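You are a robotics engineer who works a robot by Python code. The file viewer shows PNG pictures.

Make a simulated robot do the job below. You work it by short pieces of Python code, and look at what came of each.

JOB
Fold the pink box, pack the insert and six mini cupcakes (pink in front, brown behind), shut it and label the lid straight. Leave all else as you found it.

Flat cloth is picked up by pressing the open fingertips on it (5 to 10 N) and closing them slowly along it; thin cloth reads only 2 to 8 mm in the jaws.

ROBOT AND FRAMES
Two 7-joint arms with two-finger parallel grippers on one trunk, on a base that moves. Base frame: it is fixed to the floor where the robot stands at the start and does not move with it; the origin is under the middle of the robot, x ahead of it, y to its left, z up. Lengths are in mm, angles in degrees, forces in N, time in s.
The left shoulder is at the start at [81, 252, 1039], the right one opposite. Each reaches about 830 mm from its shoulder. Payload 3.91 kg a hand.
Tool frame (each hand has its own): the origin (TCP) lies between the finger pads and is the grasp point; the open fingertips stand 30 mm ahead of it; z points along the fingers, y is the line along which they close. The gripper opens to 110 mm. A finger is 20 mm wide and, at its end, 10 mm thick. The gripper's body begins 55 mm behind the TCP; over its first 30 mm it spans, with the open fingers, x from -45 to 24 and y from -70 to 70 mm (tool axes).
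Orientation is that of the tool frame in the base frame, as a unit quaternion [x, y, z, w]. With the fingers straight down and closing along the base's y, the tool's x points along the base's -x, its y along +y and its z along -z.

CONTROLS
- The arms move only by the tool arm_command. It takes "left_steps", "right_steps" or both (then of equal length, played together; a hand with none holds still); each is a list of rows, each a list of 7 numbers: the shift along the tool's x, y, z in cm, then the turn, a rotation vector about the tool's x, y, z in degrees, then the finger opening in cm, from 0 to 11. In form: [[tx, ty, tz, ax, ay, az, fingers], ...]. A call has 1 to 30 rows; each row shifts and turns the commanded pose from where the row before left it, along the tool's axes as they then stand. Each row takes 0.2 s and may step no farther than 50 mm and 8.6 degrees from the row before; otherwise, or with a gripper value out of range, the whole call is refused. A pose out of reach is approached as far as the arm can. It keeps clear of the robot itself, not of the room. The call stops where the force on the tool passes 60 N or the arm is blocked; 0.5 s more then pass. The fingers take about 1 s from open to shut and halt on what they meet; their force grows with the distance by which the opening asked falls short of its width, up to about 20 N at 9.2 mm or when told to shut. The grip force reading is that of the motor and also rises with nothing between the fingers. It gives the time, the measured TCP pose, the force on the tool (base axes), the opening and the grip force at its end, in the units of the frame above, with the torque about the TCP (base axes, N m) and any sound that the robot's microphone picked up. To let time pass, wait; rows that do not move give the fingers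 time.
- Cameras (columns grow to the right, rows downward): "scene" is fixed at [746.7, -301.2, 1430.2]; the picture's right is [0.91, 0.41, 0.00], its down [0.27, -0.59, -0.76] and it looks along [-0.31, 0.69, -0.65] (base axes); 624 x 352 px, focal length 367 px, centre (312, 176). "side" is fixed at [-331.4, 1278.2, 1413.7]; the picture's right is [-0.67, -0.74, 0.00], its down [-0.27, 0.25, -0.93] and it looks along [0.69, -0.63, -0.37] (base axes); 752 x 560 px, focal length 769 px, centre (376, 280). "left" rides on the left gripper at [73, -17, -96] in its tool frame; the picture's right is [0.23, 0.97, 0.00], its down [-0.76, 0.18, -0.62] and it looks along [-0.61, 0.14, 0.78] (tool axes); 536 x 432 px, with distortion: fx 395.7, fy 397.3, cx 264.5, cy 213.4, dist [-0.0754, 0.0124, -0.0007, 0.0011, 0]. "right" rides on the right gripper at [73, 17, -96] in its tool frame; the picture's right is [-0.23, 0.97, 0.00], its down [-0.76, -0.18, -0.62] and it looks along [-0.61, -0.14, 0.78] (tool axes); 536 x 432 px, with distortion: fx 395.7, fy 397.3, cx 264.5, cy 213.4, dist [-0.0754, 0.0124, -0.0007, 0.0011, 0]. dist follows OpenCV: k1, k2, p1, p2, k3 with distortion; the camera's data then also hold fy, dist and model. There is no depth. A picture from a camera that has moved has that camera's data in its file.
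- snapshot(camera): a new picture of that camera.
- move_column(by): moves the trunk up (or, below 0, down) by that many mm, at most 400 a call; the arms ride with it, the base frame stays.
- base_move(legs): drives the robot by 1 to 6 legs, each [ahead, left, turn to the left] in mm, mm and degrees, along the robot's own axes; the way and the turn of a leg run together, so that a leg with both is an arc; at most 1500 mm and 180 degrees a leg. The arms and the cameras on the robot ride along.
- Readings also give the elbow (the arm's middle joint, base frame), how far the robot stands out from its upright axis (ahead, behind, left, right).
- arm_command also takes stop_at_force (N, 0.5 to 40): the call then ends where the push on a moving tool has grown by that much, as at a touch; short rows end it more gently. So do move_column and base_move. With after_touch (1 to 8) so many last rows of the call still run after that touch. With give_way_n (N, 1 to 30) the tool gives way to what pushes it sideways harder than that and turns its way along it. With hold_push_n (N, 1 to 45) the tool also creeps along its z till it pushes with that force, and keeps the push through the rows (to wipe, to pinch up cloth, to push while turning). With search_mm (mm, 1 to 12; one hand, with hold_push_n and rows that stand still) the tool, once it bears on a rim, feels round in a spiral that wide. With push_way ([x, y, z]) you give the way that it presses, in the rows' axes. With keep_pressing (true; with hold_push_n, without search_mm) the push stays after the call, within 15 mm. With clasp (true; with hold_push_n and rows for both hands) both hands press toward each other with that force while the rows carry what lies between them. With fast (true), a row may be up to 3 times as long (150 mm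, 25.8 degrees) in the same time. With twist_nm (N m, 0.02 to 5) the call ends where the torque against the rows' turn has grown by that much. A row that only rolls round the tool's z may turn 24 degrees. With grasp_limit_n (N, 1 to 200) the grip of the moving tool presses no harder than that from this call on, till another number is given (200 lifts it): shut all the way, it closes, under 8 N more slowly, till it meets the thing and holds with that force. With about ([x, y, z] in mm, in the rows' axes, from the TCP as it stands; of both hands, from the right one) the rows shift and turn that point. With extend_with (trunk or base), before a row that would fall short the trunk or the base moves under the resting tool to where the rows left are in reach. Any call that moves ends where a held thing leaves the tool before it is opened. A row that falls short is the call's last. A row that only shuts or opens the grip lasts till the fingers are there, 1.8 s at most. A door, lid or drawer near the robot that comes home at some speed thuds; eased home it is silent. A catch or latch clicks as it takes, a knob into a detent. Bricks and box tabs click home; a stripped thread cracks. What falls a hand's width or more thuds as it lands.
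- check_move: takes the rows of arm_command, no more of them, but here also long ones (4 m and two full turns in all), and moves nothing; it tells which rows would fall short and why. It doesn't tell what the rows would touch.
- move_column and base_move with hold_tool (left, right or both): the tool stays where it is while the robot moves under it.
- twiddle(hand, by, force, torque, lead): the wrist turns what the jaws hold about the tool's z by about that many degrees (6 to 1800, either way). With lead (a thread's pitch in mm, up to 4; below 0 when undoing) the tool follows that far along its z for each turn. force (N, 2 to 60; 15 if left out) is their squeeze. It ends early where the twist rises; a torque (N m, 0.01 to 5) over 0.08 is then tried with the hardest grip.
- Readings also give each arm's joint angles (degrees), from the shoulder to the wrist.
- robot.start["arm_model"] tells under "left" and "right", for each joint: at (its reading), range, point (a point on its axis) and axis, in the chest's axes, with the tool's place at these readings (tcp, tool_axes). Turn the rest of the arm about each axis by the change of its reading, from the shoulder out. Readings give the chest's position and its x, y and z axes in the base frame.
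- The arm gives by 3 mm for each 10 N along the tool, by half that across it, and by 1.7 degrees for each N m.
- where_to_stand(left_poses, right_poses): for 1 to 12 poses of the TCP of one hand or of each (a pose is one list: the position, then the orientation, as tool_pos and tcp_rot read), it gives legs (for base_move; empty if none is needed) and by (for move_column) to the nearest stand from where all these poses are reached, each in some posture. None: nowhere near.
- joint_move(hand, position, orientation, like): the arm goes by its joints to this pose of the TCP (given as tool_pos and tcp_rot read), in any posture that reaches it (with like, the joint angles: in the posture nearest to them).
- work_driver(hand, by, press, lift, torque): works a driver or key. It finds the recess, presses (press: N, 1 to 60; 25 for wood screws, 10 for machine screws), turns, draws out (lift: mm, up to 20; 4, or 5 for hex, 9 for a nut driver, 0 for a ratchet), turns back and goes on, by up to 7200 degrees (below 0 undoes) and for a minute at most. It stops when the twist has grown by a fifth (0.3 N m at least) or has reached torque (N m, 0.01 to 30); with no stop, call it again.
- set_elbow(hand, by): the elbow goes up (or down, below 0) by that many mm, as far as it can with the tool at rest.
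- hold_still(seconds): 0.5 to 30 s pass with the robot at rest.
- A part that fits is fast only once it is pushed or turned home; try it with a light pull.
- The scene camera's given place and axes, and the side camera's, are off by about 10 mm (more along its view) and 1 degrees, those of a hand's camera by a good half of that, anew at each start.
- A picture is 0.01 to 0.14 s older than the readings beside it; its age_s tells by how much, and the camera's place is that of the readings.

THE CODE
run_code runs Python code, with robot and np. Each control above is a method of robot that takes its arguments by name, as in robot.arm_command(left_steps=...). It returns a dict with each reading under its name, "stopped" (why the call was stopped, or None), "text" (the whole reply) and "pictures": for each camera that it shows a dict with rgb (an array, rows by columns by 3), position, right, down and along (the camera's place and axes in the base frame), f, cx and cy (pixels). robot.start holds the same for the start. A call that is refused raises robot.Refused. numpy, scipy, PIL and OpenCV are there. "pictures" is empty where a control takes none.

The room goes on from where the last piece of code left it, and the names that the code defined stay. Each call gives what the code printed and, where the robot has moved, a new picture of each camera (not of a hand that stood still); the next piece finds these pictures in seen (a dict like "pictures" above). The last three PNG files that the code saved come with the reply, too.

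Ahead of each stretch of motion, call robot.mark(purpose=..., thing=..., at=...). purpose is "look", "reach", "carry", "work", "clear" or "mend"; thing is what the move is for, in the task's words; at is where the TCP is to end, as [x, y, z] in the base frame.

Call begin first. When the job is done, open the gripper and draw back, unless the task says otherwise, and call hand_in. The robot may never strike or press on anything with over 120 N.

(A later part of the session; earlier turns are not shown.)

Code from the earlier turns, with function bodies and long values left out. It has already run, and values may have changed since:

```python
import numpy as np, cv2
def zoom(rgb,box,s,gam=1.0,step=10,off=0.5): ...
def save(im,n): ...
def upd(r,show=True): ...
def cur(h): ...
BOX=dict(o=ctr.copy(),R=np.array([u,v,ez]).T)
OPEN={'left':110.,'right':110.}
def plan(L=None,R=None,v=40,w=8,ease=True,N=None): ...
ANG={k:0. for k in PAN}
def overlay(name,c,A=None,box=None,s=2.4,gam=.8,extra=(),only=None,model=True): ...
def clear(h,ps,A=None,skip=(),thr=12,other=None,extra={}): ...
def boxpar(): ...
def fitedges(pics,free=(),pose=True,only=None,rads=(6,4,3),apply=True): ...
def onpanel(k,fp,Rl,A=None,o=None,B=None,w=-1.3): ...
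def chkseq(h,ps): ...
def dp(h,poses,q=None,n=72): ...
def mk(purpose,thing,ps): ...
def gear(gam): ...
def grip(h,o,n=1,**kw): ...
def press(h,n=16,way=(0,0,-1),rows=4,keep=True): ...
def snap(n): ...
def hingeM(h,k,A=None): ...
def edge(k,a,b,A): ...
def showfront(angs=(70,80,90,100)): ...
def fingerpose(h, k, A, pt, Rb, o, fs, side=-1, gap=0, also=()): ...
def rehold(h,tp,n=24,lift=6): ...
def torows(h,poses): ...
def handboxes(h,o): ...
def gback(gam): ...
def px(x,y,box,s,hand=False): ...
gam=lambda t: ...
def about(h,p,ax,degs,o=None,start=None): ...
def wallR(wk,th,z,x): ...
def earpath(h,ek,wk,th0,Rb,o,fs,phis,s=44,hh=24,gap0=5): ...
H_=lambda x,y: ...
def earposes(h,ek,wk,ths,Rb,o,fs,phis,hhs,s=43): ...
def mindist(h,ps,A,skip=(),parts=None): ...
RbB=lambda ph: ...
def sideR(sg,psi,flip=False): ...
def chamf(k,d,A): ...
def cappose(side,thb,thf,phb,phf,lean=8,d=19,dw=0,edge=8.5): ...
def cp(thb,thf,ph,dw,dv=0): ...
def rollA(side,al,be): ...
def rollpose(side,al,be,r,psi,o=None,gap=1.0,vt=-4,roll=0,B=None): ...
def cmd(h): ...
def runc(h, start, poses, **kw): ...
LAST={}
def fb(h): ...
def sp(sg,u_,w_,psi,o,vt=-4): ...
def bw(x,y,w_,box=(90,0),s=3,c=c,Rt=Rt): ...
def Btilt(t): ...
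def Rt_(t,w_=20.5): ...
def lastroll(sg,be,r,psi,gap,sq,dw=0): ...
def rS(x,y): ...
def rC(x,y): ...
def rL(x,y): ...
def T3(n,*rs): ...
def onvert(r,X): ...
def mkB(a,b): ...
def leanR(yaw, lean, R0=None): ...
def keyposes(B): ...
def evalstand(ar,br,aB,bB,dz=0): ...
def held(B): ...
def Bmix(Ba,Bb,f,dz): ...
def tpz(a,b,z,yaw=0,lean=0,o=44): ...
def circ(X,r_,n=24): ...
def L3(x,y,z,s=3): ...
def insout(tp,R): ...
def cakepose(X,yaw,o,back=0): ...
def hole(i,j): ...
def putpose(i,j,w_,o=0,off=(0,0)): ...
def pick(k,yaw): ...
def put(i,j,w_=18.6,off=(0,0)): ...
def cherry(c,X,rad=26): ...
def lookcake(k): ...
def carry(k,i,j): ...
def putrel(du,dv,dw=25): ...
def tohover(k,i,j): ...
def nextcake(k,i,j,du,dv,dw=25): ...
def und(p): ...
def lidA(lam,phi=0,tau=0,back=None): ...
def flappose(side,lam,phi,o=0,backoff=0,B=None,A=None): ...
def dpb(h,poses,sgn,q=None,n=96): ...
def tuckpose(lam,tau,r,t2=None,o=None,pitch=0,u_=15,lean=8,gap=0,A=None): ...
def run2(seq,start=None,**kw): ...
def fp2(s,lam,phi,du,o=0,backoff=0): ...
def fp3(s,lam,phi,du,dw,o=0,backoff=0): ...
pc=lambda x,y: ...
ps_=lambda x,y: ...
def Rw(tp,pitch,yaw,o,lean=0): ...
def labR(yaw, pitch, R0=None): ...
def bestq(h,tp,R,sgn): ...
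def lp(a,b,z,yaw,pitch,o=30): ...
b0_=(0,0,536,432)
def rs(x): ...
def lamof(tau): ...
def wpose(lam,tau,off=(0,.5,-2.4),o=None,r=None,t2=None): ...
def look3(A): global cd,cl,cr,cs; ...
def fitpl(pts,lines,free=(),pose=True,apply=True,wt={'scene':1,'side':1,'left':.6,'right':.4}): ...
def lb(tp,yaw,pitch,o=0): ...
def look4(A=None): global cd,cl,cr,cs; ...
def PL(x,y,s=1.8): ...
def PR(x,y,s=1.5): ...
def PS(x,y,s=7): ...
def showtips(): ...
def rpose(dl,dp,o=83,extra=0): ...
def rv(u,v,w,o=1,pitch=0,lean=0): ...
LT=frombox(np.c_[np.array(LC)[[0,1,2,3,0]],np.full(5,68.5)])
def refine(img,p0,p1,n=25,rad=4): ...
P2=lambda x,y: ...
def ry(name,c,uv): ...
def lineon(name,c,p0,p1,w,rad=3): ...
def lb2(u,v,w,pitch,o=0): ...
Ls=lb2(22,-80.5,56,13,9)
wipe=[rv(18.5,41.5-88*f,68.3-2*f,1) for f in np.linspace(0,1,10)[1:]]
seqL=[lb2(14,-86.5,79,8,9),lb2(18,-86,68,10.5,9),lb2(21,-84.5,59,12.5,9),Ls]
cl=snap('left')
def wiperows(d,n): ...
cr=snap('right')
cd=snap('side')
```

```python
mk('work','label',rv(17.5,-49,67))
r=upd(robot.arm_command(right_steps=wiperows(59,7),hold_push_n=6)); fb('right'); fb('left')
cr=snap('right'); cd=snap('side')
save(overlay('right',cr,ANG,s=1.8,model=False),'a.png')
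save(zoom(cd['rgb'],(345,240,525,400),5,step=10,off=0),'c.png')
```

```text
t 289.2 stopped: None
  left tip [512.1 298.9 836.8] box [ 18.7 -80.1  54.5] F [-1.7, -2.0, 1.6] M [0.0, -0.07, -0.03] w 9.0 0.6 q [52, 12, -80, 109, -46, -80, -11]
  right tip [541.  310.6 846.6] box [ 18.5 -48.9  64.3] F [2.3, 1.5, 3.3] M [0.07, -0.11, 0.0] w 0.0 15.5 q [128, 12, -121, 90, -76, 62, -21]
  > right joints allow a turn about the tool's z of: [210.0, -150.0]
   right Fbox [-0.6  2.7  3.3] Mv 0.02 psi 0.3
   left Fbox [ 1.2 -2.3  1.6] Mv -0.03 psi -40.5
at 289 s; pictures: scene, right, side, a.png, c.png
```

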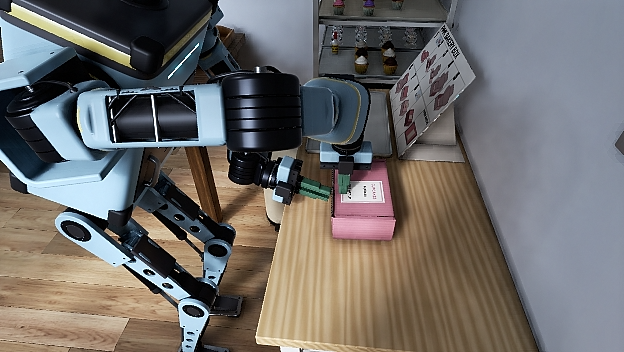

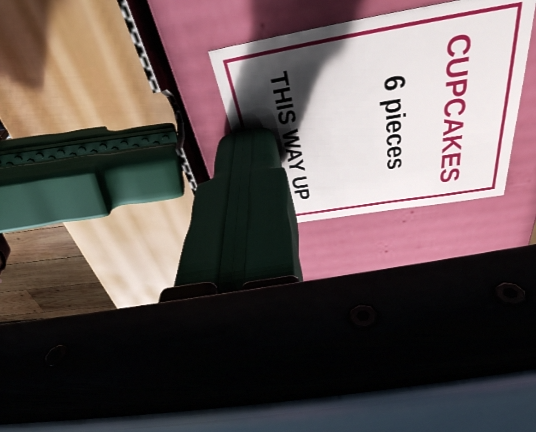

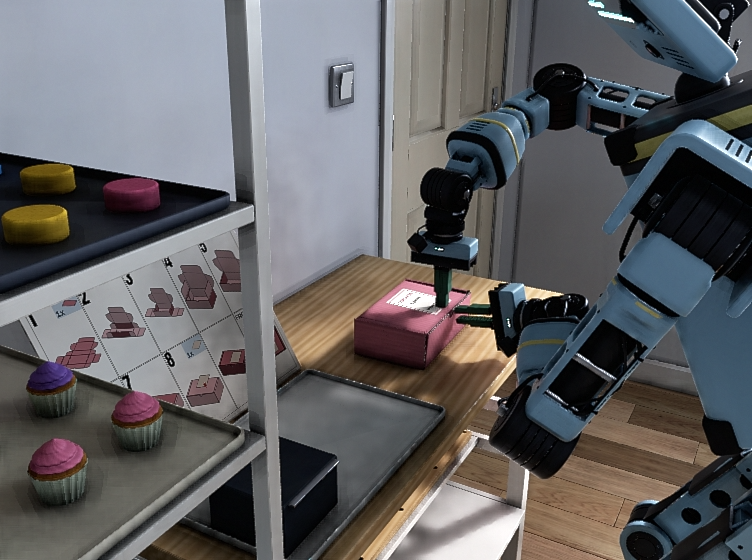

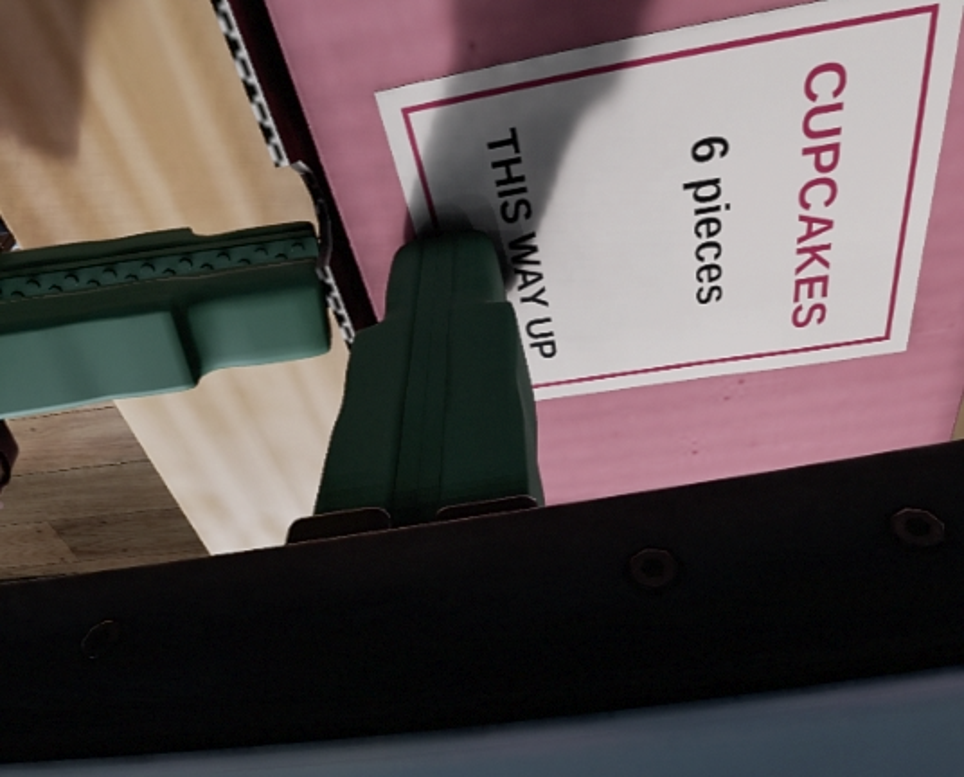

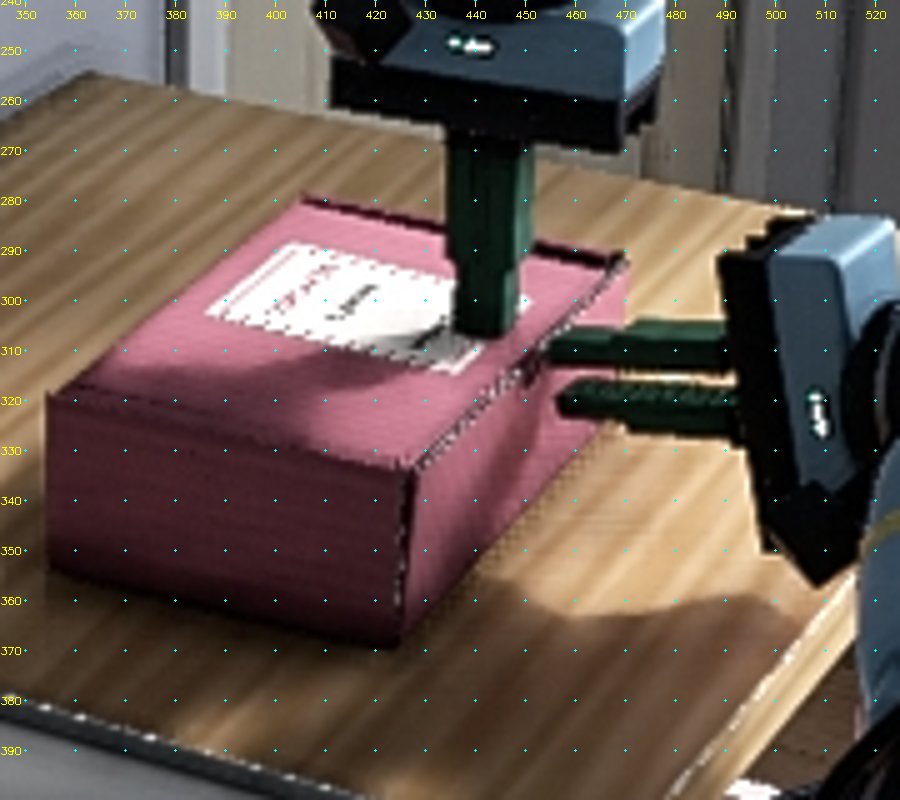

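```python
WR=[rv(19,-47,90,1),rv(25,-25,160,35),rv(40,0,225,80)]
WL=[lb2(19,-96,58,12,9),lb((0,-125,85),-6,7,30),lb((-30,-150,120),-2,2,70)]
pl=plan(L=WL,R=WR,v=28,w=6)
print([clear('left',a,ANG,thr=8,other=b) for a,b in zip(pl['left'],pl['right'])]); c1=chkseq('left',pl['left']); c2=chkseq('right',pl['right']); print(c1,c2)
if c1.startswith('every') and c2.startswith('every'):
    mk('clear','labelled box',WR[-1])
    r=run2(pl,start={'left':LAST['left']},still=2)
    cs=snap('scene'); cr=snap('right'); cd=snap('side'); cl=snap('left')
    save(overlay('right',cr,ANG,s=1.8,model=False),'a.png')
    save(overlay('scene',cs,ANG,box=(300,135,420,255),s=7,model=False),'b.png')
    save(zoom(cd['rgb'],(345,240,525,400),5,step=10,off=0),'c.png')
```

```text
[['tip+/other 25'], [], [], [], [], [], [], []]
every row is in reach every row is in reach
t 291.3 stopped: None
  left tip [428.8 319.5 899.5] box [ -31.  -150.   117.2] F [-0.3, -0.3, 1.1] M [-0.01, -0.01, -0.04] w 69.4 0.1 q [48, 14, -87, 122, -65, -96, -17]
  right tip [ 594.2  310.  1009.3] box [ 38.6   0.3 227. ] F [0.4, 0.0, -0.6] M [0.01, -0.01, 0.04] w 79.8 0.1 q [139, 14, -112, 79, -64, 80, -34]
  > left joints allow a turn about the tool's z of: [160.0, -200.0]
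  > right joints allow a turn about the tool's z of: [220.0, -140.0]
   left Fbox [ 0.2 -0.4  1.1] Mv -0.01 psi -40.3
   right Fbox [ 0.1  0.4 -0.6] Mv 0.01 psi 0.2
at 291 s; pictures: scene, right, left, side, a.png, b.png, c.png
```

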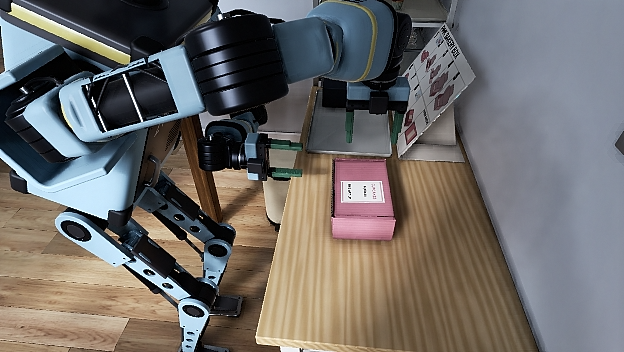

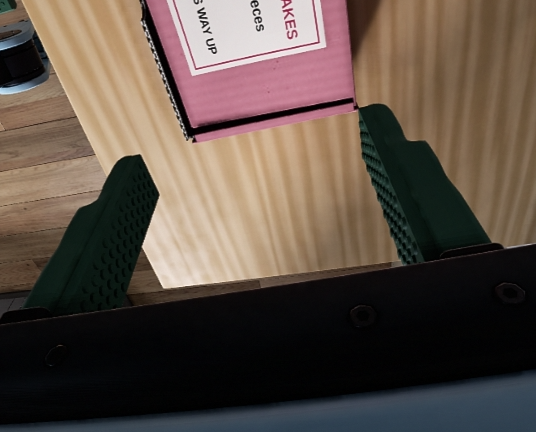

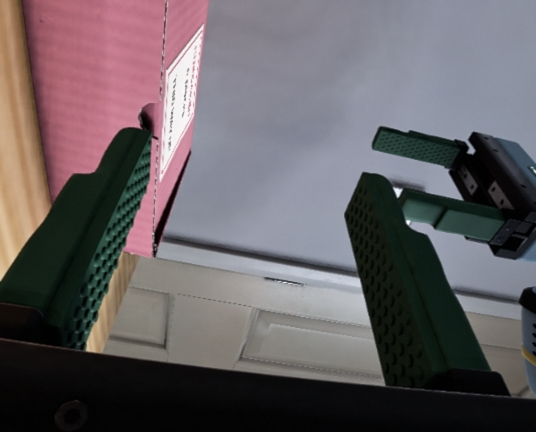

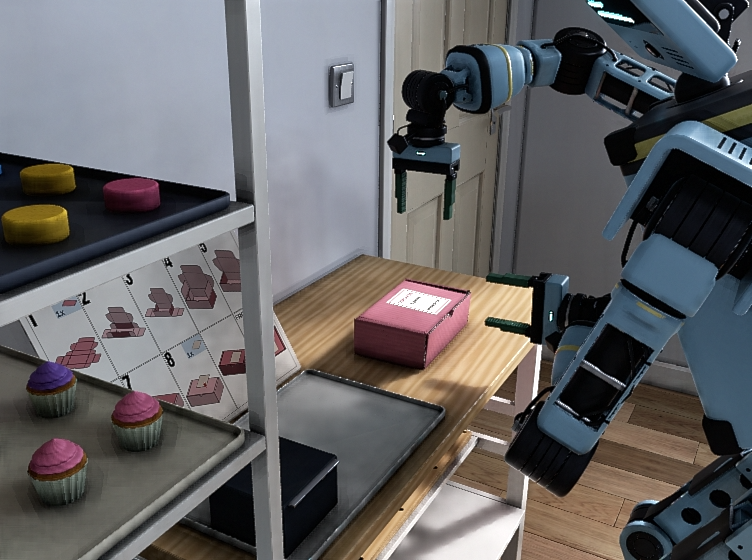

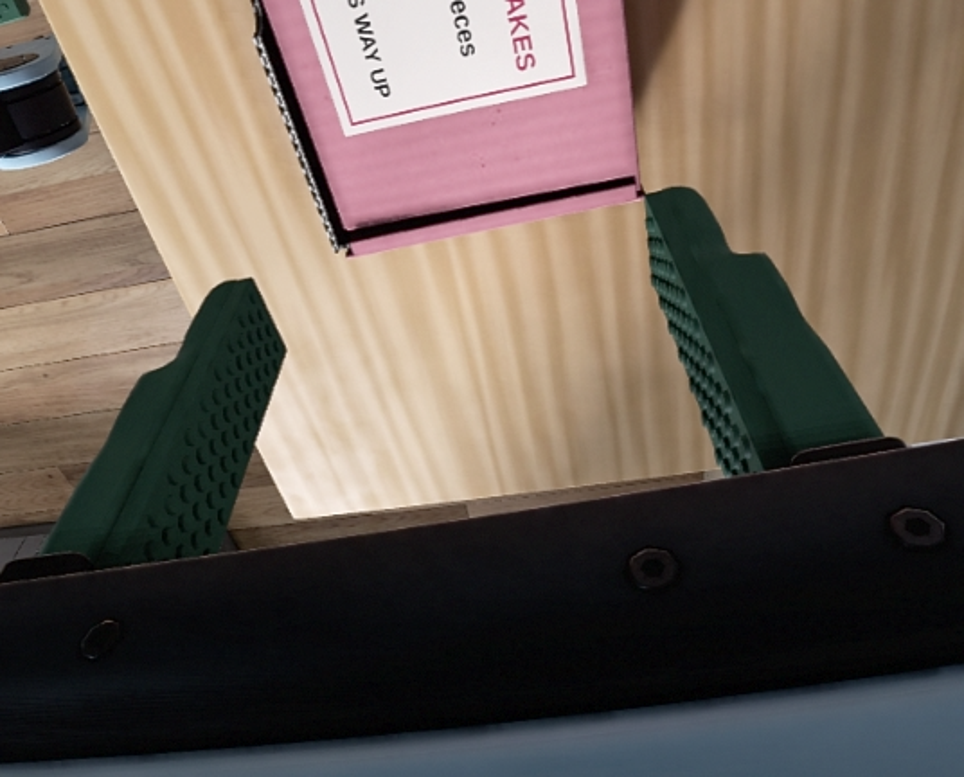

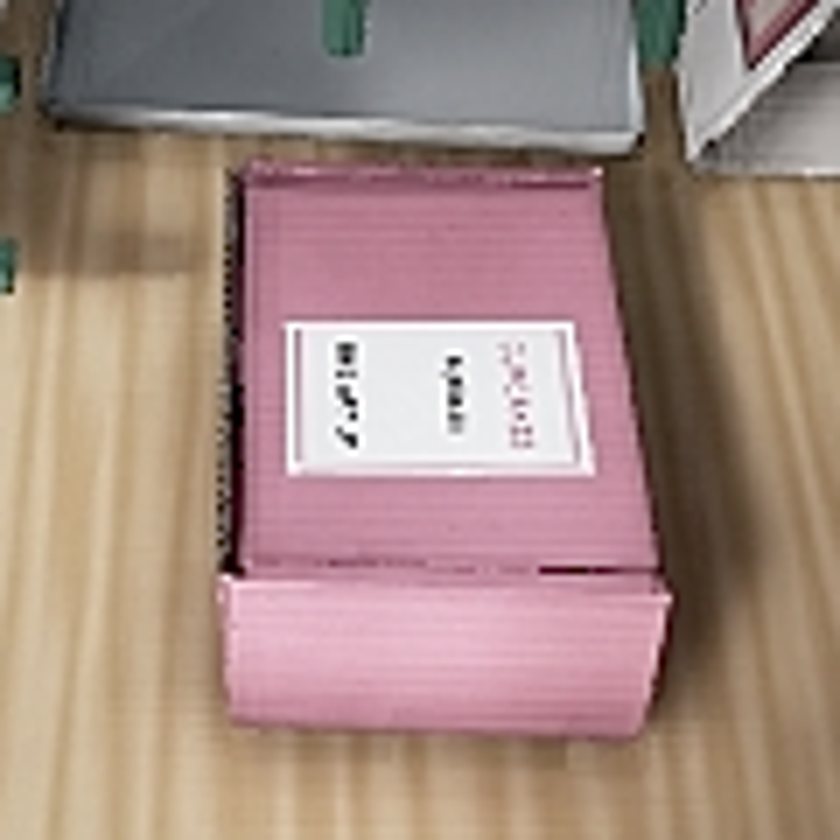

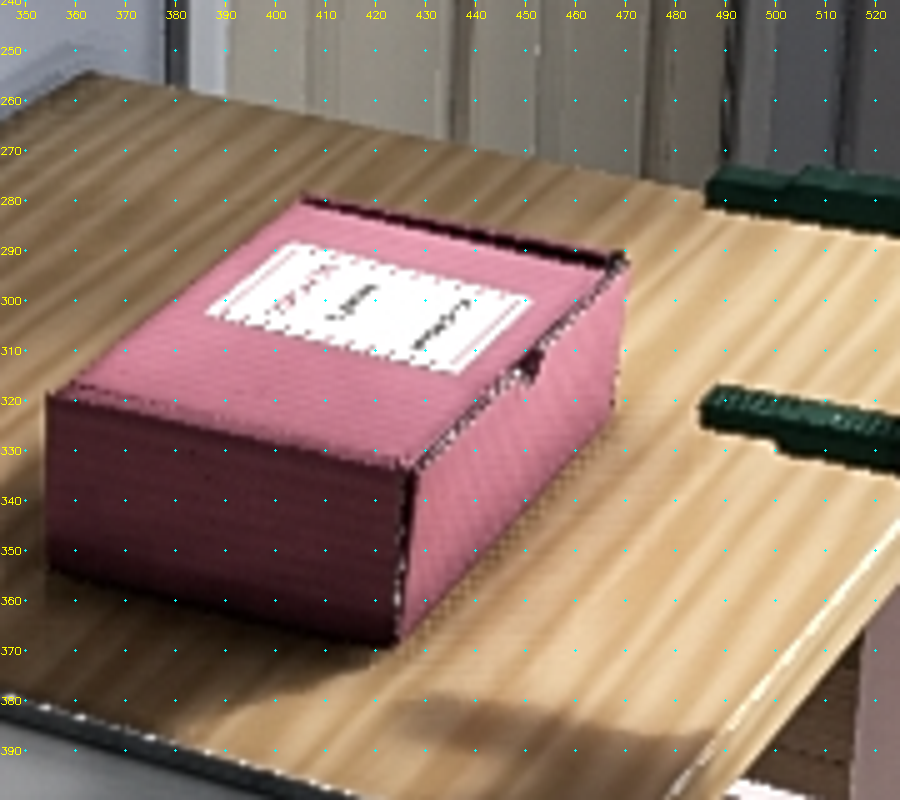

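```python
cd0=cd; r=robot.hold_still(seconds=4); print([l for l in r['text'].split('\n') if 'sound' in l.lower() or 'heard' in l.lower()])
cs=snap('scene'); cr2=snap('right'); cd=snap('side')
P18=lambda x,y:px(x,y,b0_,1.8,True)
for nm,a,b,w in [('lab near',P18(301,5),P18(342,129),66.5),('lab far',P18(579,4),P18(586,80),68.5),('lab right',P18(352,135),P18(580,88),67.5),('ridge',P18(270,5),P18(342,222),65.5),('hinge',P18(624,8),P18(635,168),69),('lid right',P18(355,227),P18(625,178),67.3)]:
    print(nm,lineon('right',cr,a,b,w),'|',lineon('right',cr2,a,b,w))
s0=robot.start['pictures']
save(np.vstack([np.hstack([s0['side']['rgb'],cd['rgb']])]),'a.png')
save(np.hstack([s0['scene']['rgb'],cs['rgb']]),'b.png')
```

```text
[]
lab near mid [ 27.8 -53.6] ang -0.21 len 45 rms 0.07 | mid [ 27.5 -53.8] ang -0.53 len 48 rms 0.09
lab far mid [41.4 45.1] ang -0.53 len 28 rms 0.07 | mid [41.3 45.1] ang -0.69 len 28 rms 0.07
lab right mid [56.6 -5.1] ang -1.24 len 93 rms 0.10 | mid [56.7 -3.9] ang -1.25 len 93 rms 0.13
ridge mid [ 44.1 -67.6] ang -0.94 len 90 rms 0.08 | mid [ 44.6 -67.7] ang -1.02 len 90 rms 0.12
hinge mid [60.1 61.3] ang -1.08 len 62 rms 0.10 | mid [61.8 61.2] ang -1.13 len 62 rms 0.17
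lid right mid [97.6  3.6] ang -1.57 len 118 rms 0.13 | mid [97.6  3.8] ang -1.70 len 113 rms 0.17
at 295 s; pictures: scene, side, a.png, b.png
```

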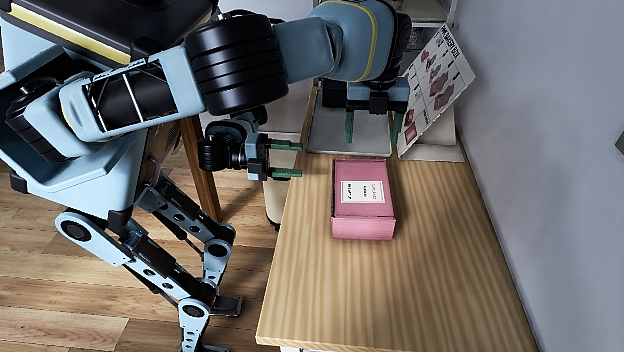

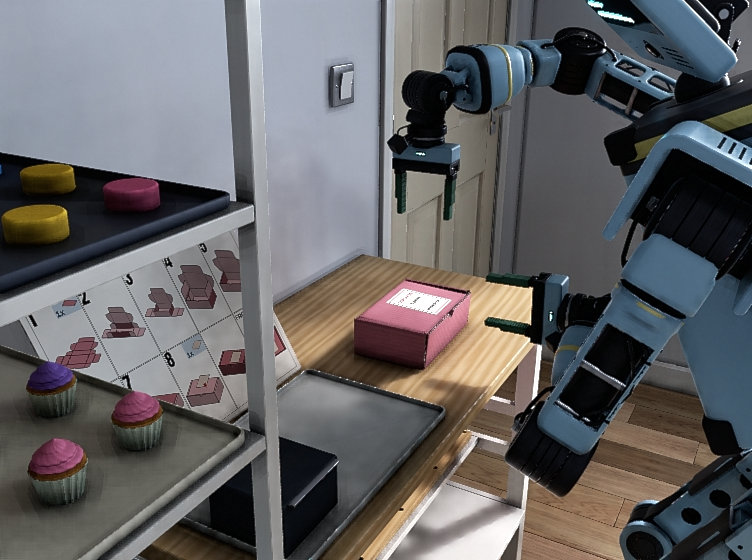

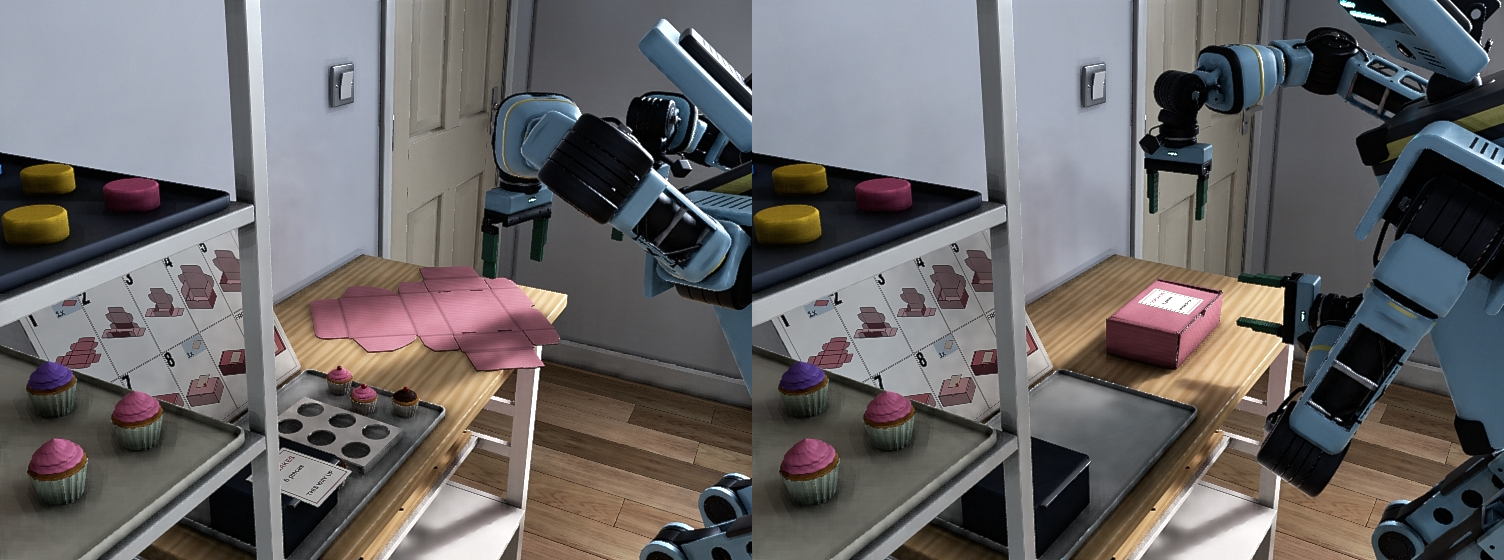

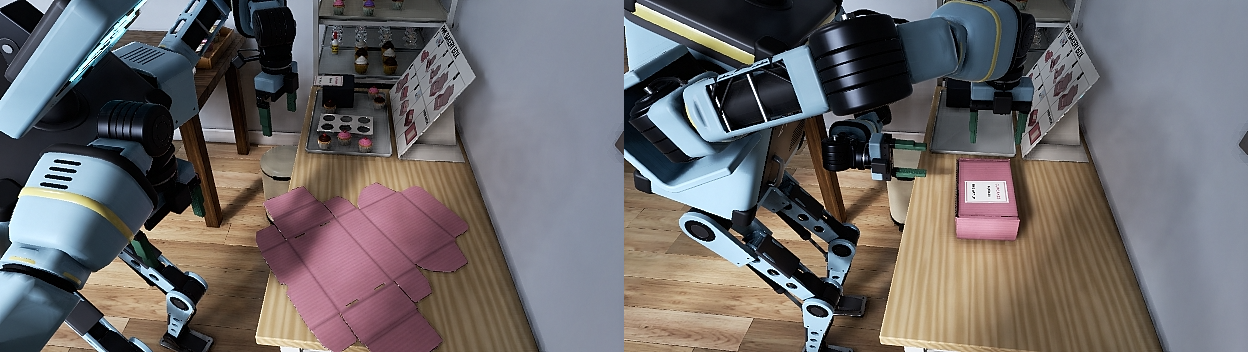

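Request:
hand_in()

```text
Handed in.
```

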